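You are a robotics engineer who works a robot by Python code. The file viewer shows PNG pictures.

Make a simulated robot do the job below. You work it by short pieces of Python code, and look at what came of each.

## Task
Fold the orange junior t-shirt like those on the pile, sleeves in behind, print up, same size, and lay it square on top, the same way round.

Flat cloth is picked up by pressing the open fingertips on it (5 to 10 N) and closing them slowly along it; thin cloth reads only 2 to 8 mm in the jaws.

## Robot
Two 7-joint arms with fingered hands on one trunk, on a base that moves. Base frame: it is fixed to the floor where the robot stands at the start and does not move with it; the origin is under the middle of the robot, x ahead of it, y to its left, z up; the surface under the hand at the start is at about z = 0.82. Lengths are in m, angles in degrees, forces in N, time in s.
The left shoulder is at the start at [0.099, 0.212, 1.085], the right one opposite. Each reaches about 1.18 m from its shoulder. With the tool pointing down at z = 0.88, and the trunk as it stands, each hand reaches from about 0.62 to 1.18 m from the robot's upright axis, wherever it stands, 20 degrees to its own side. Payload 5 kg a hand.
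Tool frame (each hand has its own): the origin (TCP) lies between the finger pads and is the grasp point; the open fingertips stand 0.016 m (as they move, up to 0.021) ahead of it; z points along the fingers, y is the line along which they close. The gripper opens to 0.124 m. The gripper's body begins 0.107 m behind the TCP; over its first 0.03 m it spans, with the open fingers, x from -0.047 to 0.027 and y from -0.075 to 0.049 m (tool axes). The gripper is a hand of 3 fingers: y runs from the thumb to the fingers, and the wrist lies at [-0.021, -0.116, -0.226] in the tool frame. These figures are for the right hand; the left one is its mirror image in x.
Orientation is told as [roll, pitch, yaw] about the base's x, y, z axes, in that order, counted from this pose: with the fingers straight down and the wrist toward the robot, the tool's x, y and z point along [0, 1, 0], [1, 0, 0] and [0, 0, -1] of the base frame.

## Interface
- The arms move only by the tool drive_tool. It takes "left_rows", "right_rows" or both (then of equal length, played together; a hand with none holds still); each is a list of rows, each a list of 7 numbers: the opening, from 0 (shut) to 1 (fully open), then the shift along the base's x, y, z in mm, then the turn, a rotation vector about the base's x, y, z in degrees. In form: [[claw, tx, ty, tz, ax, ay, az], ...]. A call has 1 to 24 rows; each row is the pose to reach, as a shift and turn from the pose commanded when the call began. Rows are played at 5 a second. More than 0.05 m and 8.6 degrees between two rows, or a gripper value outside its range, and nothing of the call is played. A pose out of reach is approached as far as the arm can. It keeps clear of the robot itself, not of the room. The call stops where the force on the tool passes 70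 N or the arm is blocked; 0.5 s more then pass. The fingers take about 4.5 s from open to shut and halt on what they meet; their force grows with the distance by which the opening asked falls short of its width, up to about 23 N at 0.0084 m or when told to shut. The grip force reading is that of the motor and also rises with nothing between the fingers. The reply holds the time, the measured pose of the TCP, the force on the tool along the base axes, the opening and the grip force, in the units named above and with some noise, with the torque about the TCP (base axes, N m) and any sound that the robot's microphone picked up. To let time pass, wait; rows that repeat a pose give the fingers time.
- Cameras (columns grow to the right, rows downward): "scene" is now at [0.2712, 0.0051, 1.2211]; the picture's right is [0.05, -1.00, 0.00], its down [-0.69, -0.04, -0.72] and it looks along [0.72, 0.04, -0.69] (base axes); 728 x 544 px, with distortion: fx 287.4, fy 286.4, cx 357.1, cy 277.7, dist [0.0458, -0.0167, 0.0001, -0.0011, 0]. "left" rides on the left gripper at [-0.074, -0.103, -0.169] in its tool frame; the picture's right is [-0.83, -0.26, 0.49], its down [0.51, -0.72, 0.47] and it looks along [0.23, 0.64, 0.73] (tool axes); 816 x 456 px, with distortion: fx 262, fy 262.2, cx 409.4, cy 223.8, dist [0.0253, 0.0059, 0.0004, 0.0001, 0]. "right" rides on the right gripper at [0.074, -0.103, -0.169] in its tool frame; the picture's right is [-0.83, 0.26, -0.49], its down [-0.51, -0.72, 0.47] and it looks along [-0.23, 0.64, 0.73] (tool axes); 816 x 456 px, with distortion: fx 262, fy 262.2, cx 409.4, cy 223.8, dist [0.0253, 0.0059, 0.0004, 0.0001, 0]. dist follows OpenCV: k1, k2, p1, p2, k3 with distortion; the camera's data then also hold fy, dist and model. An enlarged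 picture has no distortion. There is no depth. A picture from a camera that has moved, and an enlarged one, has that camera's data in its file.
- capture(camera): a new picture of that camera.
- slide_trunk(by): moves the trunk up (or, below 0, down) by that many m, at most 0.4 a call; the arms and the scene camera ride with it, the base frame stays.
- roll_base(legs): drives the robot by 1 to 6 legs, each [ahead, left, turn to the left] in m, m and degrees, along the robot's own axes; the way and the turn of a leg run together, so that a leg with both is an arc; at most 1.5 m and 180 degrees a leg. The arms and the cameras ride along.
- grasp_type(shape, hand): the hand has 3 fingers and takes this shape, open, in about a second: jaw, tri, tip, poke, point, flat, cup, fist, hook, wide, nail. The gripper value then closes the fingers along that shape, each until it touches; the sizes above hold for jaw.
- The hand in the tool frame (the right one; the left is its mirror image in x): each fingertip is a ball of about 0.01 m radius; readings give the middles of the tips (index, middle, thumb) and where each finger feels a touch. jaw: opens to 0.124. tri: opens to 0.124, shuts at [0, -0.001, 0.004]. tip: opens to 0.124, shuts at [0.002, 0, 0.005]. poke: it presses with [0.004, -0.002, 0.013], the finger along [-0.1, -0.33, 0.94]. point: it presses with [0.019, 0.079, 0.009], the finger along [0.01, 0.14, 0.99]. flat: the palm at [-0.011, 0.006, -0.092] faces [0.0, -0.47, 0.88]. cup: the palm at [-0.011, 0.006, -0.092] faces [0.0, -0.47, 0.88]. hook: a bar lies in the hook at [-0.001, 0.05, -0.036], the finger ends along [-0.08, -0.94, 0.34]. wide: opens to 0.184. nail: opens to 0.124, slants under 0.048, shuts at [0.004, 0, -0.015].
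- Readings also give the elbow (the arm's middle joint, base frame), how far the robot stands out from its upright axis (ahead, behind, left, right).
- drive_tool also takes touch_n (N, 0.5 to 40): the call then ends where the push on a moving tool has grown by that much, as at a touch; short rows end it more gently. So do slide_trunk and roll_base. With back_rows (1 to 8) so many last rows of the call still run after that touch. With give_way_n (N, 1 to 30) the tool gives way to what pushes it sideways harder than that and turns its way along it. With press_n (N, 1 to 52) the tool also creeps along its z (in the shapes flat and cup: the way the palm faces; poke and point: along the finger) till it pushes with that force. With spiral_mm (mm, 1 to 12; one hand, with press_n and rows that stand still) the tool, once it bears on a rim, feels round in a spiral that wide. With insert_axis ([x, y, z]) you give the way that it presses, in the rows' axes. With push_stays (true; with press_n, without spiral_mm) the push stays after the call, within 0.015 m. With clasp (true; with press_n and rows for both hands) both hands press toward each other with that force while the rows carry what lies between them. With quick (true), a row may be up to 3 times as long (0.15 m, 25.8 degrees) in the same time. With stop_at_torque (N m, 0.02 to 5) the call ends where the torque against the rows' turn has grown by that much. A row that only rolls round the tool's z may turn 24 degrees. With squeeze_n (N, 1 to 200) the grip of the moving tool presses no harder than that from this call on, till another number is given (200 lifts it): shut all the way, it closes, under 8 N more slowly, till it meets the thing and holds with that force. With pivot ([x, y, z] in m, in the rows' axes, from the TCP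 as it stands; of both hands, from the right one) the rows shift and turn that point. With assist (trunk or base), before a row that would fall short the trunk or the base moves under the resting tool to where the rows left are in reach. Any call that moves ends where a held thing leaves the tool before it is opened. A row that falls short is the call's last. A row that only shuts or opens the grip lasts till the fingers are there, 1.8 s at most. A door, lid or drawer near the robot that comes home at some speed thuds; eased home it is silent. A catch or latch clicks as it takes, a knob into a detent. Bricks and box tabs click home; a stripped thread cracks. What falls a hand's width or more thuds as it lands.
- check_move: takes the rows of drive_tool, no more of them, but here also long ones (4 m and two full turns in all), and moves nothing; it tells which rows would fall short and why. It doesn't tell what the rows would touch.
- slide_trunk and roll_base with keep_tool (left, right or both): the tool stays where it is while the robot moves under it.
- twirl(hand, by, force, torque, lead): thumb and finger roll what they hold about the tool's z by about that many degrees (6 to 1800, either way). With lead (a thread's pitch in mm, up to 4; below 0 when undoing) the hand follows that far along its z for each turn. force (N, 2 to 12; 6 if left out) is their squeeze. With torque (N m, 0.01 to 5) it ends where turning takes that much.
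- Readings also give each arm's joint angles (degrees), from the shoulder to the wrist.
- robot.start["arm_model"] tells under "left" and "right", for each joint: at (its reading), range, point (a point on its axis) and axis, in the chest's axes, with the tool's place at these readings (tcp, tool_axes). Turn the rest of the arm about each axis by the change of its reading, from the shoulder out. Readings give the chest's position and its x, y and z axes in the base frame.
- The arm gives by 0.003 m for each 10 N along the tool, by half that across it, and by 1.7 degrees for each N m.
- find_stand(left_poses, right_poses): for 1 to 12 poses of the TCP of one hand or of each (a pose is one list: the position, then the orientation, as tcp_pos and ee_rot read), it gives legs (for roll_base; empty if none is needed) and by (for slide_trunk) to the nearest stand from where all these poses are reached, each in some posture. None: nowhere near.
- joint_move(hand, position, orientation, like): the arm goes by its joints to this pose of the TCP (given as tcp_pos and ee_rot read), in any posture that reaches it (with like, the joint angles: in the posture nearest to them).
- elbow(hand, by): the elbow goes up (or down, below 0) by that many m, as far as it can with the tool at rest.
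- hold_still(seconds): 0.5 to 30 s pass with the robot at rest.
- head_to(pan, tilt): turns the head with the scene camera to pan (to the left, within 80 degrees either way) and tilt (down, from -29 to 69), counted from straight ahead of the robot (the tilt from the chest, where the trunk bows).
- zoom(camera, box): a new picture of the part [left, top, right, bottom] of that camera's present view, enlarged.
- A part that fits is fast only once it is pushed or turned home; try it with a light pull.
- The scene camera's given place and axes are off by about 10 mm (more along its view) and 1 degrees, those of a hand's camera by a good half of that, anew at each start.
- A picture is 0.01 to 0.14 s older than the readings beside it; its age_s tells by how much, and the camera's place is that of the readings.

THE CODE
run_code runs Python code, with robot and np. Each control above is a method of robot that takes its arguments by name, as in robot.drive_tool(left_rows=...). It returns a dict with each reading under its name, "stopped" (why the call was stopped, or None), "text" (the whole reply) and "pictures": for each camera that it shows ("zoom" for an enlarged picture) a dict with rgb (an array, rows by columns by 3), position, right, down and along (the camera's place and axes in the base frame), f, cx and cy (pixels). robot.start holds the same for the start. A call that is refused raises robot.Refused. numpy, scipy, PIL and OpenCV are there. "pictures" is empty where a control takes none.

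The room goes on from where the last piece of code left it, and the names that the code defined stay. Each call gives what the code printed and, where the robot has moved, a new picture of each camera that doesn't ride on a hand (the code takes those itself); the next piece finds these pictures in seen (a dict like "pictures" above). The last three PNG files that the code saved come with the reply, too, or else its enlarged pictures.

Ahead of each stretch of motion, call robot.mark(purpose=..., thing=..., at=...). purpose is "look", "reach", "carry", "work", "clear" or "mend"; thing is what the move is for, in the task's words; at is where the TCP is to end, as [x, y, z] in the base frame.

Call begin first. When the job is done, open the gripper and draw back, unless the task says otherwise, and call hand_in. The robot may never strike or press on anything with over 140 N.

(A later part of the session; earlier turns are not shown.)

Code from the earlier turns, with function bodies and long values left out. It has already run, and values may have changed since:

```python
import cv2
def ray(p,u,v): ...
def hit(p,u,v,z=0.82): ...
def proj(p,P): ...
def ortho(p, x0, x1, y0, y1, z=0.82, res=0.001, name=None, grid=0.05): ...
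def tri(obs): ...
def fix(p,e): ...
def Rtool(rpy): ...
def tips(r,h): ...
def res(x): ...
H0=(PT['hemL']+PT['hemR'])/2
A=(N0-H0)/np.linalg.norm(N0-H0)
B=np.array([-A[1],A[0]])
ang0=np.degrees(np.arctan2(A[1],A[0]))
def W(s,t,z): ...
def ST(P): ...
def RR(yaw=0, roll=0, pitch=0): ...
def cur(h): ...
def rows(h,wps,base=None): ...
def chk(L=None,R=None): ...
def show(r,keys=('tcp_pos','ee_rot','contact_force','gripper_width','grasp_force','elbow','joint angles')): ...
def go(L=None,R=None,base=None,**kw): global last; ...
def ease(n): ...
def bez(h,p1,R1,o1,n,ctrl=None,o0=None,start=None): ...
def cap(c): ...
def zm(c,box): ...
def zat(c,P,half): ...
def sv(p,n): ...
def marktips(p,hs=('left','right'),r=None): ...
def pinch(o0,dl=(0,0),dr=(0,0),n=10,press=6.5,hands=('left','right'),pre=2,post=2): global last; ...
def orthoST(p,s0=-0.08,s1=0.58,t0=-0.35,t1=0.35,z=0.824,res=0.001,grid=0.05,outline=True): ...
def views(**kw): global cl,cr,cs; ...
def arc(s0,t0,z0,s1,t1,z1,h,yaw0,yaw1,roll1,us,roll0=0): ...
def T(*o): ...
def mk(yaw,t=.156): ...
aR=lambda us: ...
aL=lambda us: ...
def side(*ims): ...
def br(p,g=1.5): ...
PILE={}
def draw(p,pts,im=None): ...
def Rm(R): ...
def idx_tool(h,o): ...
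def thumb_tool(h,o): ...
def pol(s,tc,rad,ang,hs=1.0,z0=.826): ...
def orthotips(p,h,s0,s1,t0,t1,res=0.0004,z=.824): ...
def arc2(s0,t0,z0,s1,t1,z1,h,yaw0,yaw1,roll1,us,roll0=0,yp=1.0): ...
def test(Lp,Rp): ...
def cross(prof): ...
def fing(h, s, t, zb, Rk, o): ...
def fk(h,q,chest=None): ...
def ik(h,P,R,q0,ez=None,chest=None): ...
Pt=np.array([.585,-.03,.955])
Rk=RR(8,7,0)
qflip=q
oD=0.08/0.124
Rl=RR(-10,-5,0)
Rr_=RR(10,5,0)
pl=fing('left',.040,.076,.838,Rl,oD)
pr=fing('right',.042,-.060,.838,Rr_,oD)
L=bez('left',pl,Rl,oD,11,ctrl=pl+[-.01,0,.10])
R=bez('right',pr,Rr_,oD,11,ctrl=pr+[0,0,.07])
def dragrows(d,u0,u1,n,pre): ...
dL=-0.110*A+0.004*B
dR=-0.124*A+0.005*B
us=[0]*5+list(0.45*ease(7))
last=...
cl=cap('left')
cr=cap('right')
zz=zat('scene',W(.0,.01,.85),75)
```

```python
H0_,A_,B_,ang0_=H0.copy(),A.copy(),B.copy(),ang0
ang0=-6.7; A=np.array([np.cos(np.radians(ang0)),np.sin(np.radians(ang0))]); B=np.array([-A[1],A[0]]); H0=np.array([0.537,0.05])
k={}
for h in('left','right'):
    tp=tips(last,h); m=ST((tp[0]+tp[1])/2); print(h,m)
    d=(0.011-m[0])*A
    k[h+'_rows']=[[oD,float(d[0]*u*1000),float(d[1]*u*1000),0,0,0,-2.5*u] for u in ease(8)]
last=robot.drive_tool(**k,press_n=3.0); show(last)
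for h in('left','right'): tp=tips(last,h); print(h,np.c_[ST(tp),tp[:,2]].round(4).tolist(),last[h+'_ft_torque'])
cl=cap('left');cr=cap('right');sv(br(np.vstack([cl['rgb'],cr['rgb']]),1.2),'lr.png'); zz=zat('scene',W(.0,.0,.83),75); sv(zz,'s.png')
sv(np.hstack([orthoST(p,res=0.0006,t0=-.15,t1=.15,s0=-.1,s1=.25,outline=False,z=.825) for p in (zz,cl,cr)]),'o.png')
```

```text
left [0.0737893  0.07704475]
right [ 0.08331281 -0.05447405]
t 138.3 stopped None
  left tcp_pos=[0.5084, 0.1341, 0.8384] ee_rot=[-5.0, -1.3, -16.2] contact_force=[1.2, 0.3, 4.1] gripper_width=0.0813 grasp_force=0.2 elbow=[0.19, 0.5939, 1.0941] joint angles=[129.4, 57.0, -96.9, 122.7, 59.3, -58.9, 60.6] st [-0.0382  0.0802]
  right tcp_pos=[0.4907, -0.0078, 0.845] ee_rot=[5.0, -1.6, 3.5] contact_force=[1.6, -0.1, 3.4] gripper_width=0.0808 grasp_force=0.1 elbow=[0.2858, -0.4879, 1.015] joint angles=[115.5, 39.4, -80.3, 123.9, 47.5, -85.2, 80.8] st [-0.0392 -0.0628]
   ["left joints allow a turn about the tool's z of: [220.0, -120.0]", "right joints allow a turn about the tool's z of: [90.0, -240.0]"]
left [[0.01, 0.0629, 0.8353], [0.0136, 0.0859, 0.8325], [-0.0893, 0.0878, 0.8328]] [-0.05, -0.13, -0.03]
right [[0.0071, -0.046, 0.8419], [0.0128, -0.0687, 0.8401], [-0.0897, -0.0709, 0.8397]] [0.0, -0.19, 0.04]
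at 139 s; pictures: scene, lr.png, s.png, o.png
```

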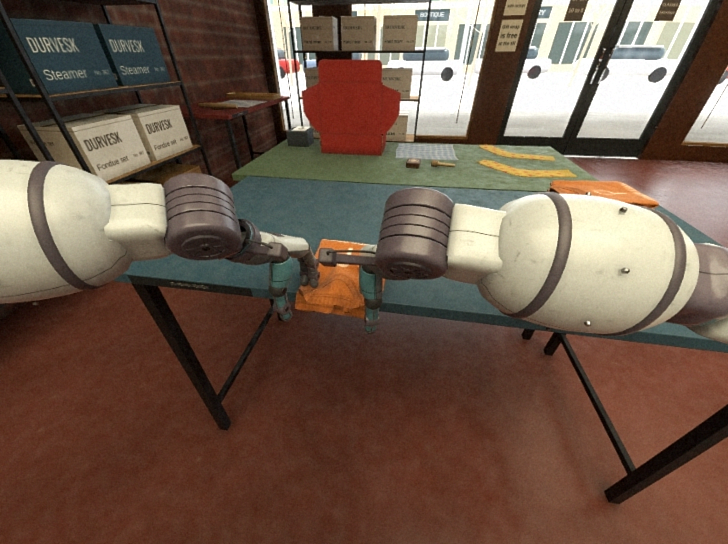

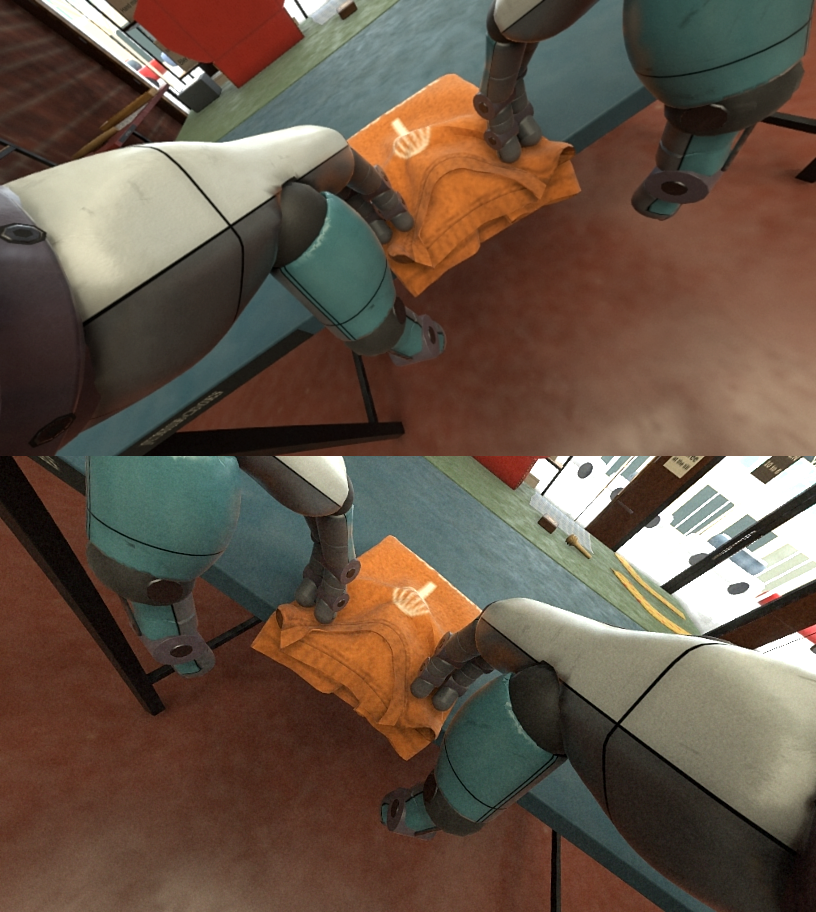

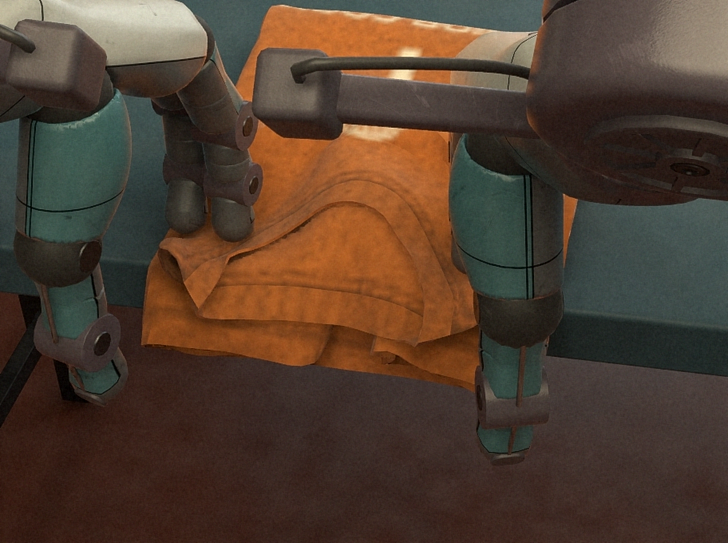

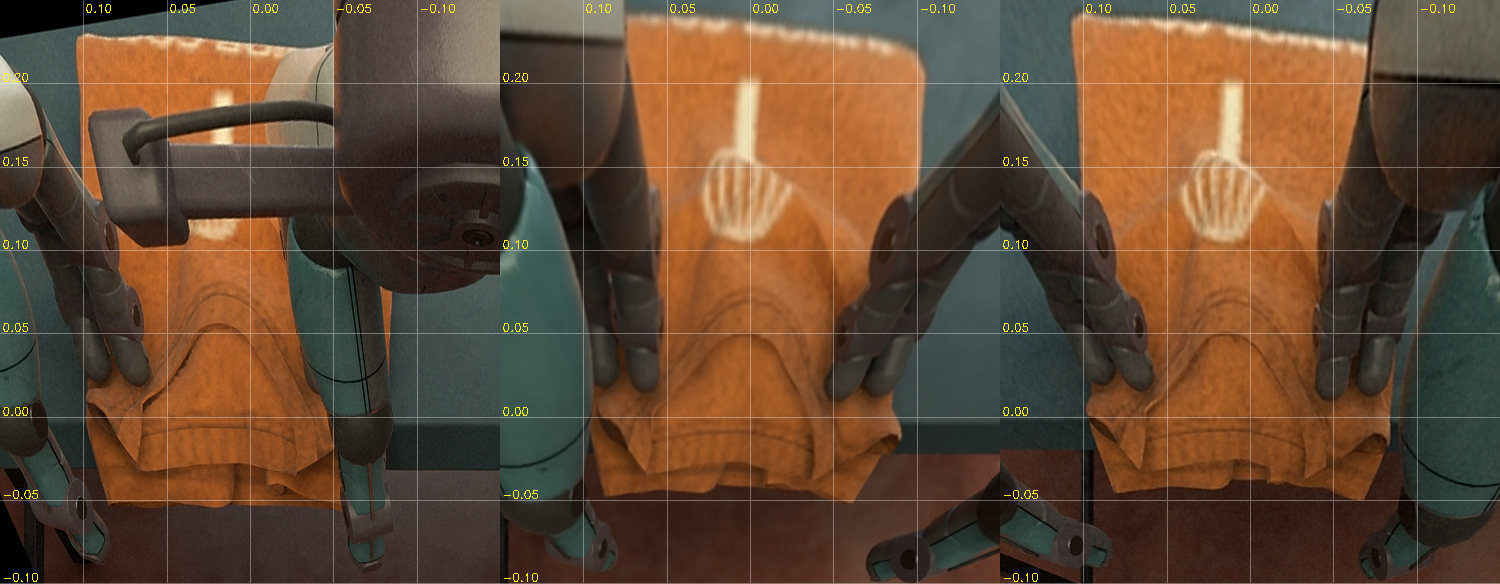

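```python
print('hem L',T((cl,415,296),(cr,251,191),(zz,142,345)))
print('hem R',T((cl,580,191),(cr,407,304)))
print('neck L',T((cl,427,267),(cr,281,189),(zz,199,308)))
print('neck R',T((cl,543,199),(cr,391,275),(zz,419,345)))
a1=zat('left',W(-.02,.01,.81),130);a2=zat('right',W(-.02,.01,.81),130); sv(br(side(a1,a2),1.4),'a.png')
def tp_pose(h,F,Tm,t,yaw,roll):
    d=np.array(F)-np.array(Tm); pit=-np.degrees(np.arctan2(d[1],d[0])); o=max(0,np.linalg.norm(d)-0.021)/0.124
    sg=-1 if h=='left' else 1; Rk=RR(sg*yaw,sg*roll,pit)
    m=np.array([-0.004*sg,0.010+o*0.062,0.005]); dz=(-0.003 if h=='left' else 0.004)
    return (W(F[0],t,F[1]+dz)-Rm(Rk)@m,Rk,o)
keys=[((.011,.8375),(-.089,.828)),((.011,.8385),(-.087,.815)),((.011,.839),(-.084,.803)),((.011,.8395),(-.079,.791)),((.011,.840),(-.073,.780)),((.010,.840),(-.065,.771)),((.009,.840),(-.055,.764)),((.008,.840),(-.044,.761)),((.007,.840),(-.034,.763)),((.007,.840),(-.026,.768))]
L=[tp_pose('left',F,Tm,.074,10-6*min(1,(i+1)/6),5+4*min(1,(i+1)/6)) for i,(F,Tm) in enumerate(keys)];R=[tp_pose('right',F,Tm,-.057,10-6*min(1,(i+1)/6),5+4*min(1,(i+1)/6)) for i,(F,Tm) in enumerate(keys)]
print([round(l[1].as_euler('xyz',degrees=True)[1]) for l in L],[round(l[2],2) for l in L]); test(L,R)
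```

```text
hem L (array([-0.0362,  0.0912,  0.8075]), [np.float64(0.0007), np.float64(0.0012), np.float64(0.0016)])
hem R (array([-0.0377, -0.0742,  0.8017]), [np.float64(0.0012), np.float64(0.0012)])
neck L (array([-0.0327,  0.0659,  0.8298]), [np.float64(0.0012), np.float64(0.0008), np.float64(0.0005)])
neck R (array([-0.0473, -0.036 ,  0.8395]), [np.float64(0.0033), np.float64(0.008), np.float64(0.0049)])
[-6, -14, -21, -29, -36, -43, -50, -57, -62, -66] [np.float64(0.64), np.float64(0.64), np.float64(0.65), np.float64(0.66), np.float64(0.66), np.float64(0.65), np.float64(0.63), np.float64(0.59), np.float64(0.53), np.float64(0.47)]
['every row is in reach']
at 139 s; pictures: scene, a.png
```

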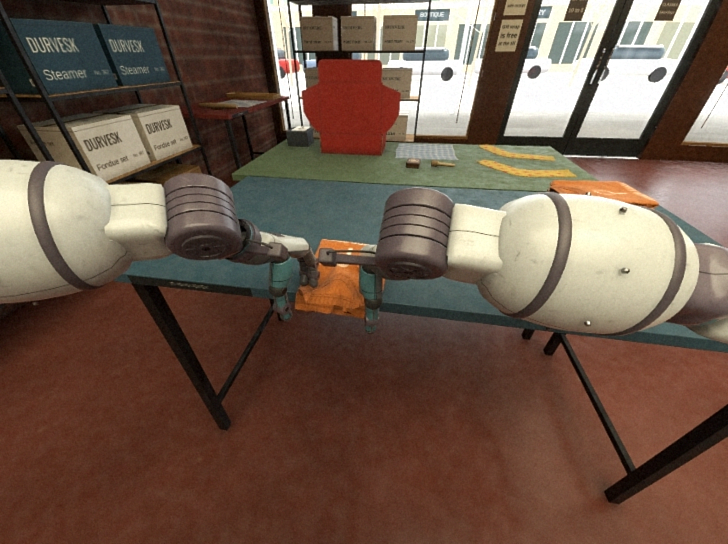

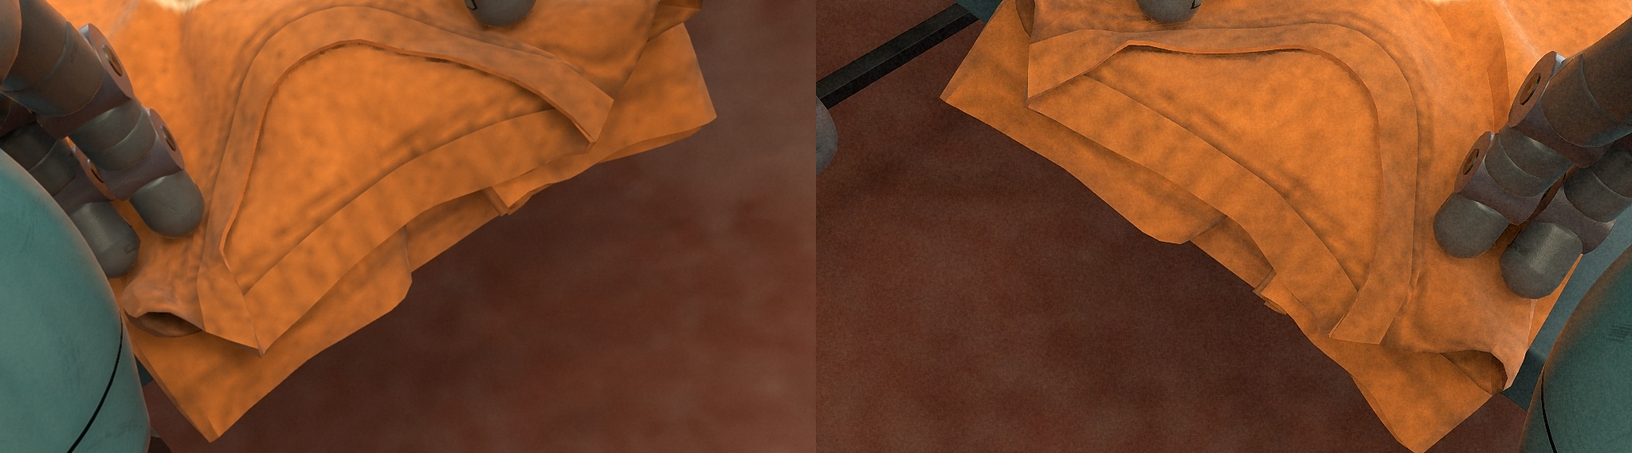

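```python
keys=[((.011,.842),(-.089,.833)),((.012,.847),(-.086,.826)),((.013,.850),(-.082,.816)),((.014,.851),(-.077,.805)),((.015,.851),(-.071,.794)),((.015,.851),(-.063,.784)),((.016,.850),(-.055,.776)),((.016,.849),(-.046,.771)),
      ((.016,.848),(-.037,.770)),((.017,.847),(-.029,.772)),((.017,.846),(-.024,.776)),((.017,.845),(-.021,.780)),((.017,.844),(-.019,.785)),((.017,.843),(-.018,.790)),((.017,.843),(-.018,.797)),((.017,.843),(-.018,.804)),((.017,.843),(-.017,.811))]
f=lambda i:min(1,(i+1)/6)
L=[tp_pose('left',F,Tm,.074-.003*f(i),10-6*f(i),5+4*f(i)) for i,(F,Tm) in enumerate(keys)];R=[tp_pose('right',F,Tm,-.057+.002*f(i),10-6*f(i),5+4*f(i)) for i,(F,Tm) in enumerate(keys)]
print([round(l[1].as_euler('xyz',degrees=True)[1]) for l in L],[round(float(l[2]*124)) for l in L])
if test(L,R):
    robot.mark(purpose='reach',thing='collar end of the folded t-shirt',at=L[-1][0].tolist())
    go(L,R)
    for h in('left','right'): tp=tips(last,h); print(h,np.c_[ST(tp),tp[:,2]].round(4).tolist())
    cl=cap('left');cr=cap('right');sv(br(np.vstack([cl['rgb'],cr['rgb']]),1.2),'lr.png')
    a1=zat('left',W(-.02,.01,.82),170);a2=zat('right',W(-.02,.01,.82),170); sv(br(np.vstack([a1['rgb'],a2['rgb']]),1.4),'a.png'); sv(zat('scene',W(.0,.0,.83),75),'s.png')
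```

```text
[-6, -13, -20, -27, -34, -41, -47, -52, -56, -59, -60, -60, -59, -57, -53, -49, -44] [79, 79, 80, 81, 82, 82, 82, 79, 73, 67, 60, 54, 48, 43, 37, 31, 26]
['every row is in reach']
t 143.2 stopped None
  left tcp_pos=[0.5424, 0.1186, 0.8261] ee_rot=[-4.7, -43.2, -12.9] contact_force=[-0.3, 0.0, 0.7] gripper_width=0.0273 grasp_force=13.3 elbow=[0.1479, 0.6109, 0.9889] joint angles=[105.9, 60.7, -92.3, 130.1, -15.2, -53.8, 97.3] st [-0.0026  0.0688]
  right tcp_pos=[0.5275, -0.0027, 0.833] ee_rot=[5.4, -43.3, -1.6] contact_force=[0.5, 0.1, -0.3] gripper_width=0.0265 grasp_force=11.9 elbow=[0.2781, -0.4788, 0.9559] joint angles=[108.3, 38.2, -95.5, 129.6, -12.1, -89.5, 97.5] st [-0.0033 -0.0534]
   ["left joints allow a turn about the tool's z of: [310.0, -100.0]", "right joints allow a turn about the tool's z of: [40.0, -110.0]"]
left [[0.0153, 0.0579, 0.8379], [0.0198, 0.0808, 0.8373], [-0.0179, 0.0687, 0.8065]]
right [[0.0121, -0.0431, 0.8434], [0.0183, -0.0668, 0.8438], [-0.0163, -0.0538, 0.8159]]
at 144 s; pictures: scene, lr.png, a.png, s.png
```

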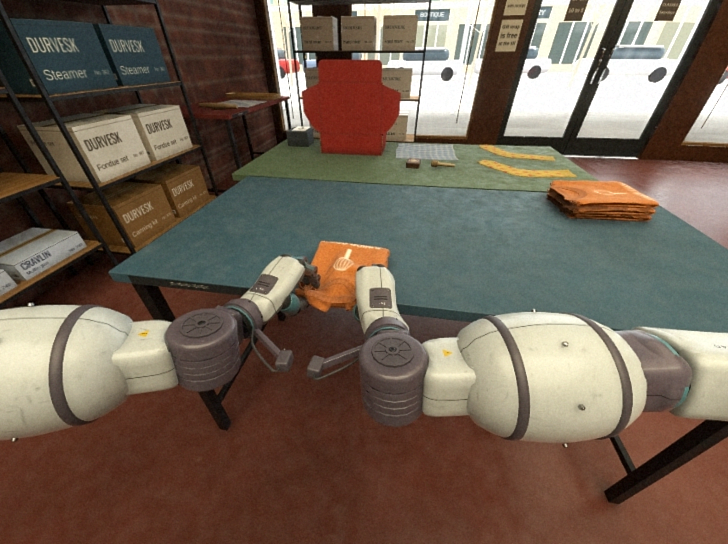

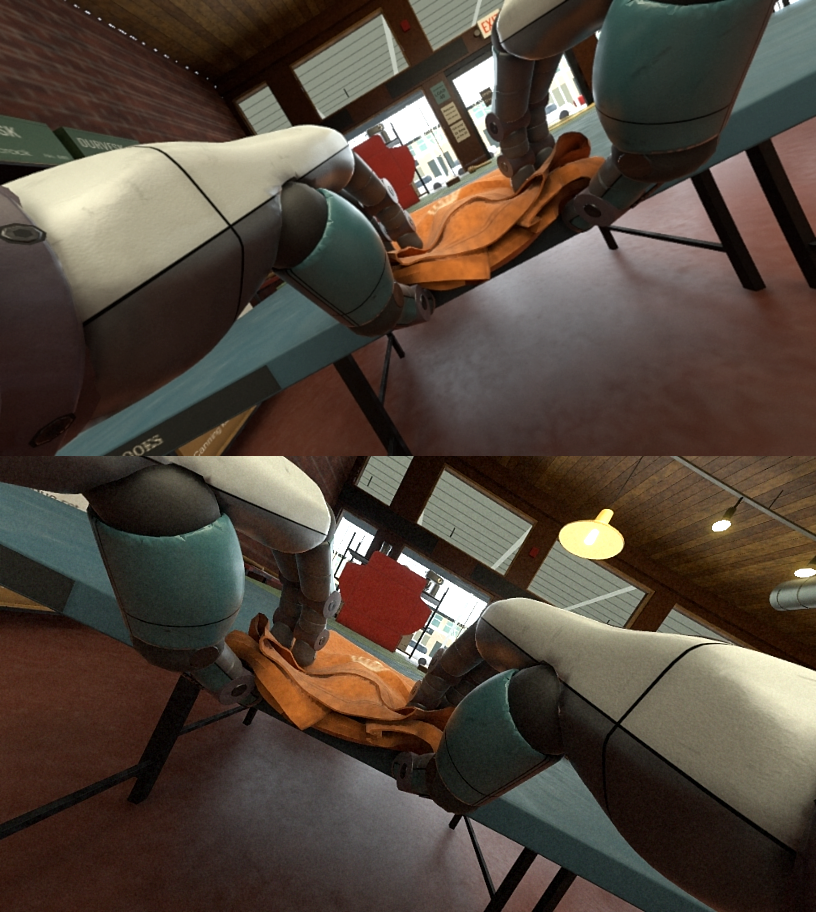

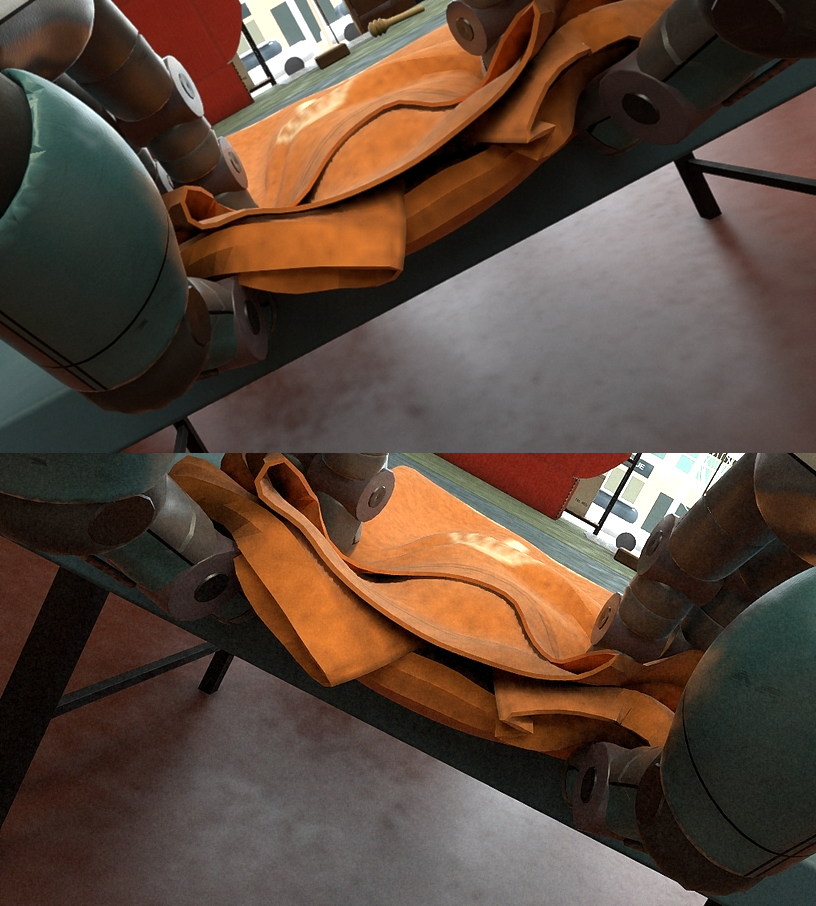

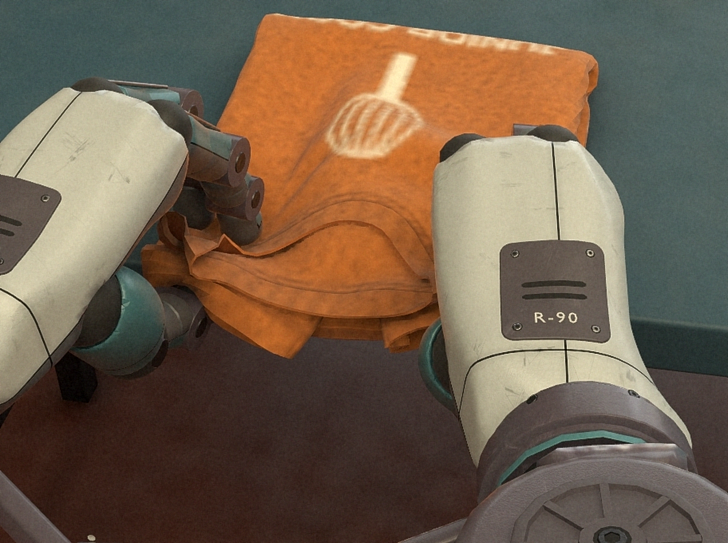

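```python
def gam(p,g=0.55): return (255*(p['rgb']/255.)**g).astype(np.uint8)
a1=zat('left',tips(last,'right')[2],68);a2=zat('right',tips(last,'left')[2],68);a3=zat('left',tips(last,'left')[2],68);a4=zat('right',tips(last,'right')[2],68)
sv(np.vstack([side(gam(a2),gam(a1)),side(gam(a3),gam(a4))]),'a.png'); print(last['text'])
```

```text
time: 143.2
left_tcp_pos: [0.5424, 0.1186, 0.8261]
left_ee_rot: [-4.7, -43.2, -12.9]
left_contact_force: [-0.3, 0.0, 0.7]
left_ft_torque: [0.01, -0.05, 0.03]
left_gripper_width: 0.0273
left_grasp_force: 13.3
left_shape: jaw
left_fingertips: [[-0.0085, 0.0219, 0.0051], [0.0149, 0.023, 0.005], [-0.0014, -0.0245, 0.004]]
left_joint angles: [105.9, 60.7, -92.3, 130.1, -15.2, -53.8, 97.3]
left_elbow: [0.1479, 0.6109, 0.9889]
right_tcp_pos: [0.5275, -0.0027, 0.833]
right_ee_rot: [5.4, -43.3, -1.6]
right_contact_force: [0.5, 0.1, -0.3]
right_ft_torque: [0.02, -0.1, 0.03]
right_gripper_width: 0.0265
right_grasp_force: 11.9
right_shape: jaw
right_fingertips: [[0.0086, 0.019, 0.0044], [-0.0157, 0.0222, 0.0046], [0.0005, -0.0212, 0.0036]]
right_joint angles: [108.3, 38.2, -95.5, 129.6, -12.1, -89.5, 97.5]
right_elbow: [0.2781, -0.4788, 0.9559]
left joints allow a turn about the tool's z of: [310.0, -100.0]
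right joints allow a turn about the tool's z of: [40.0, -110.0]
trunk travel left (down, up): [-0.272, 0.292]
robot x, y, heading: [-0.1998, 0.0006, -0.0]
stands out: [0.79, 0.3, 0.69, 0.56]
chest position: [-0.1161, 0.0, 1.0942]
chest axes: [[0.8055, 0.0001, -0.5926], [0.0, 1.0, 0.0001], [0.5926, -0.0001, 0.8055]]
head pan, tilt: [3.0, 38.1]
at 144 s; pictures: a.png
```

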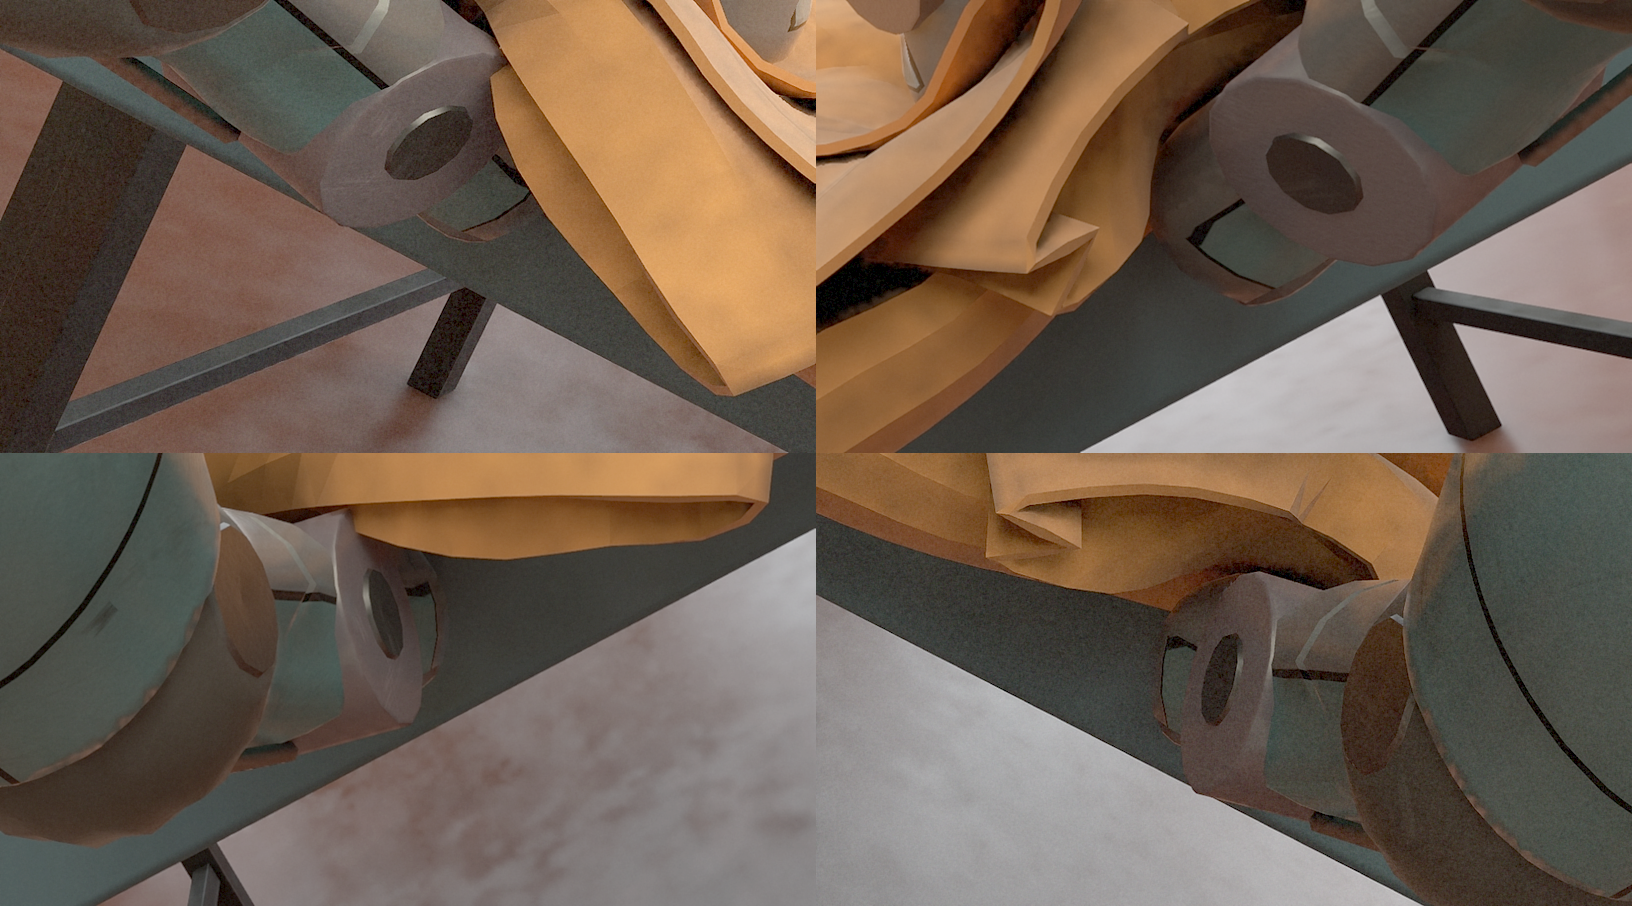

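```python
a1=zat('left',W(-.015,.0,.81),120);a2=zat('right',W(-.015,.0,.81),120)
def g2(p):
    im=gam(p,.6)
    for xi,z,col in((0,.82,(0,255,0)),(0,.80,(0,255,255)),(-.02,.80,(255,0,255))):
        pts=proj(p,[W(xi,t,z) for t in np.linspace(-.1,.1,21)]).astype(int)
        for q in pts: cv2.circle(im,tuple(int(v) for v in q),2,col,-1)
    return im
sv(cv2.resize(np.vstack([g2(a1),g2(a2)]),None,fx=1.6,fy=1.6,interpolation=cv2.INTER_CUBIC),'a.png'); print(a1['position'],a2['position'])
```

```text
[0.33999934 0.10938428 0.88431419] [0.34041442 0.06187215 0.89149339]
at 144 s; pictures: a.png
```

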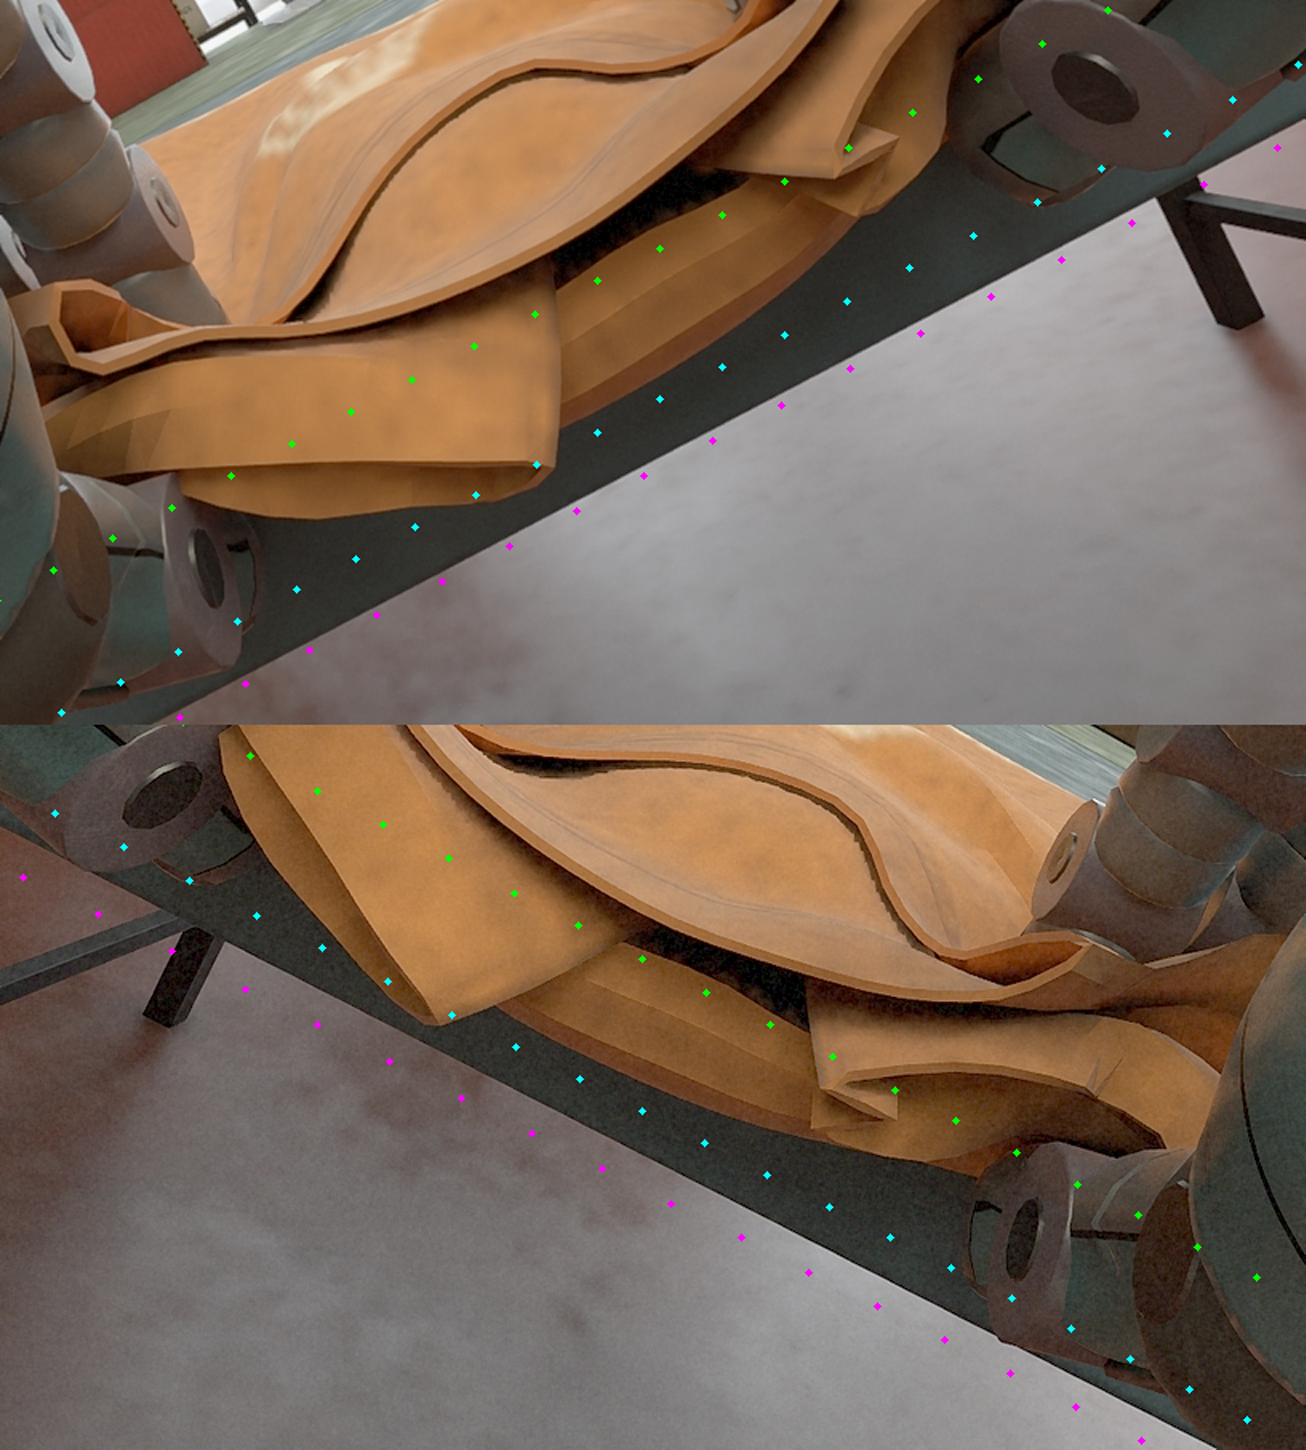

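```python
keys=[((.017,.846),(-.019,.814)),((.017,.850),(-.018,.821)),((.016,.853),(-.016,.828)),((.015,.856),(-.012,.834)),((.014,.858),(-.008,.838)),((.013,.860),(-.005,.841)),((.012,.861),(-.003,.843)),((.012,.862),(-.002,.846)),((.012,.862),(-.002,.846)),((.012,.862),(-.002,.846))]
L=[tp_pose('left',F,Tm,.071,4,9) for F,Tm in keys];R=[tp_pose('right',F,Tm,-.055,4,9) for F,Tm in keys]
for X in(L,R):
    for i in(-3,-2,-1): X[i]=(X[-3][0],X[-3][1],0)
print([round(l[1].as_euler('xyz',degrees=True)[1]) for l in L],[round(float(l[2]*124)) for l in L])
if test(L,R):
    robot.mark(purpose='work',thing='pinch the collar end of the folded t-shirt',at=L[-1][0].tolist())
    go(L,R); print(last['left_fingertips'],last['right_fingertips'])
    a1=zat('left',W(-.01,.01,.84),170);a2=zat('right',W(-.01,.01,.84),170); sv(np.vstack([gam(a1,.7),gam(a2,.7)]),'a.png'); sv(zat('scene',W(.04,.0,.83),75),'s.png')
```

```text
[-42, -40, -39, -40, -43, -47, -51, -49, -49, -49] [27, 24, 20, 14, 9, 5, 2, 0, 0, 0]
['every row is in reach']
t 146.6 stopped None
  left tcp_pos=[0.5455, 0.1179, 0.8547] ee_rot=[-4.7, -49.6, -12.5] contact_force=[-0.6, 0.0, -0.1] gripper_width=0.0107 grasp_force=22.7 elbow=[0.1441, 0.612, 0.983] joint angles=[104.2, 60.9, -90.4, 130.9, -22.6, -55.1, 100.2] st [0.0005 0.0684]
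  right tcp_pos=[0.5319, -0.0019, 0.8619] ee_rot=[4.0, -49.1, -0.2] contact_force=[0.4, -0.1, -0.7] gripper_width=0.0 grasp_force=22.1 elbow=[0.281, -0.4789, 0.965] joint angles=[109.8, 38.1, -96.5, 130.1, -16.9, -90.3, 96.8] st [ 0.001  -0.0521]
   ["left joints allow a turn about the tool's z of: [160.0, -90.0]", "right joints allow a turn about the tool's z of: [80.0, -110.0]"]
[[-0.0083, 0.0136, 0.0053], [0.0156, 0.0123, 0.0035], [-0.0002, -0.0088, 0.0018]] [[0.0081, 0.0077, 0.0053], [-0.0158, 0.0082, 0.0067], [0.0006, -0.0157, 0.004]]
at 147 s; pictures: scene, a.png, s.png
```

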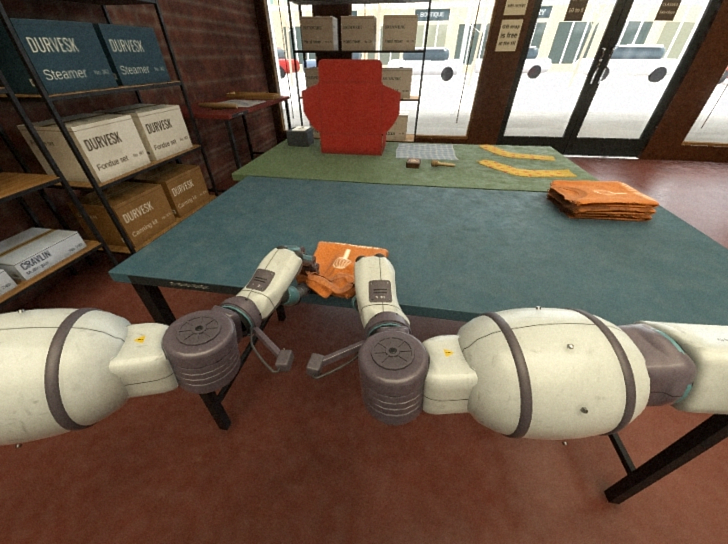

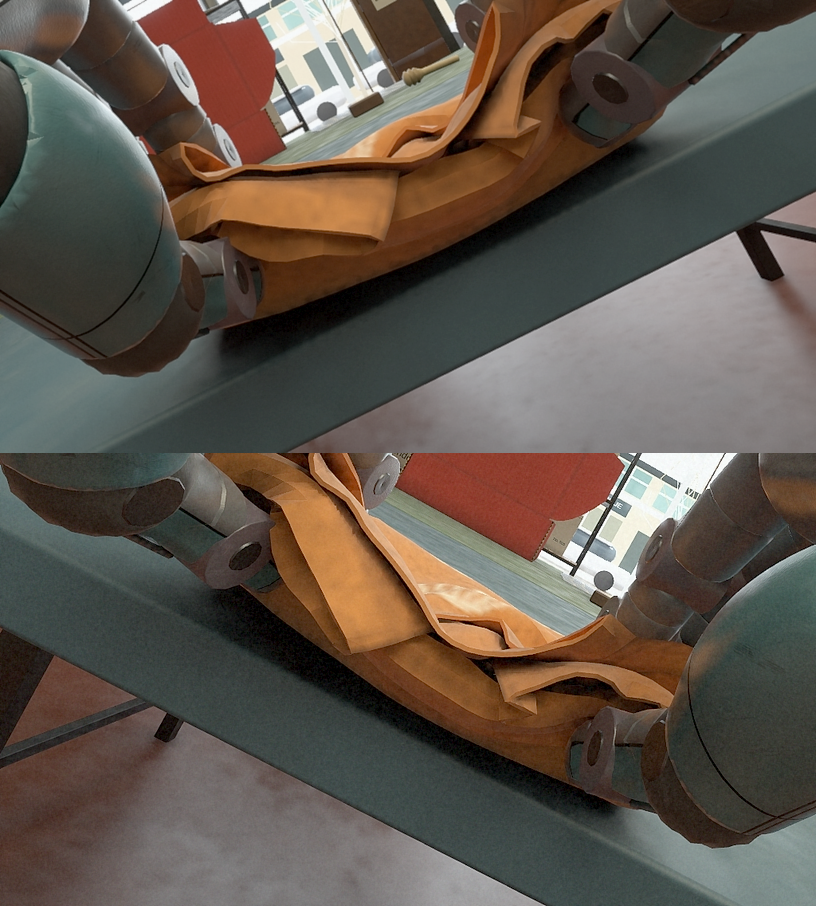

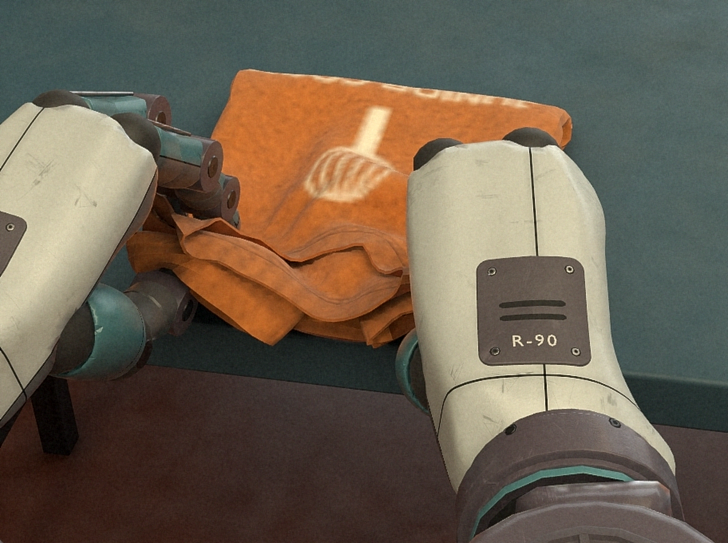

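```python
import inspect
print(last['text'])
print(PILE)
ps=cap('scene'); pl=cap('left'); pr=cap('right')
sv(ps['rgb'],'s.png'); sv(pl['rgb'],'l.png'); sv(pr['rgb'],'r.png')
```

```text
time: 146.6
left_tcp_pos: [0.5455, 0.1179, 0.8547]
left_ee_rot: [-4.7, -49.6, -12.5]
left_contact_force: [-0.6, 0.0, -0.1]
left_mean force: [-0.68, 0.02, -0.03]
left_ft_torque: [0.01, -0.02, 0.01]
left_gripper_width: 0.0107
left_grasp_force: 22.7
left_shape: jaw
left_fingertips: [[-0.0083, 0.0136, 0.0053], [0.0156, 0.0123, 0.0035], [-0.0002, -0.0088, 0.0018]]
left_joint angles: [104.2, 60.9, -90.4, 130.9, -22.6, -55.1, 100.2]
left_elbow: [0.1441, 0.612, 0.983]
right_tcp_pos: [0.5319, -0.0019, 0.8619]
right_ee_rot: [4.0, -49.1, -0.2]
right_contact_force: [0.4, -0.1, -0.7]
right_mean force: [0.35, -0.24, -0.73]
right_ft_torque: [0.03, -0.1, 0.09]
right_gripper_width: 0.0
right_grasp_force: 22.1
right_shape: jaw
right_fingertips: [[0.0081, 0.0077, 0.0053], [-0.0158, 0.0082, 0.0067], [0.0006, -0.0157, 0.004]]
right_joint angles: [109.8, 38.1, -96.5, 130.1, -16.9, -90.3, 96.8]
right_elbow: [0.281, -0.4789, 0.965]
left joints allow a turn about the tool's z of: [160.0, -90.0]
right joints allow a turn about the tool's z of: [80.0, -110.0]
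trunk travel left (down, up): [-0.272, 0.292]
robot x, y, heading: [-0.1998, 0.0006, -0.0]
stands out: [0.78, 0.3, 0.69, 0.56]
chest position: [-0.1162, 0.0, 1.0944]
chest axes: [[0.8057, 0.0, -0.5924], [0.0, 1.0, 0.0001], [0.5924, -0.0001, 0.8057]]
head pan, tilt: [3.0, 38.1]
{'neckN': array([ 0.96113948, -0.59191017,  0.87549382]), 'neckF': array([ 1.06511273, -0.59725363,  0.87499801]), 'shN': array([ 0.91793883, -0.61971934,  0.87869146]), 'shF': array([ 1.10630448, -0.62377545,  0.8829154 ]), 'foldN': array([ 0.91275402, -0.82109763,  0.88217249]), 'foldF': array([ 1.10036424, -0.83332593,  0.88349784]), 'hemF': array([ 1.11387733, -0.62151057,  0.87127481]), 'hemN': array([ 0.92216871, -0.60975581,  0.87224548]), 'hemF1': array([ 1.1064905 , -0.61842657,  0.85066095]), 'hemN1': array([ 0.91473289, -0.60872684,  0.85290951]), 'hemF0': array([ 1.11660618, -0.62939033,  0.83015974]), 'hemN0': array([ 0.926816  , -0.61345057,  0.83099608]), 'foldN1': array([ 0.90872172, -0.82168976,  0.86120898]), 'foldN0': array([ 0.91088603, -0.82516665,  0.83978107]), 'stem': array([ 0.99921335, -0.79693443,  0.88055761]), 'neckN1': array([ 0.952778  , -0.5910942 ,  0.85562719]), 'neckN0': array([ 0.96041361, -0.59254289,  0.8360748 ])}
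at 147 s; pictures: s.png, l.png, r.png
```

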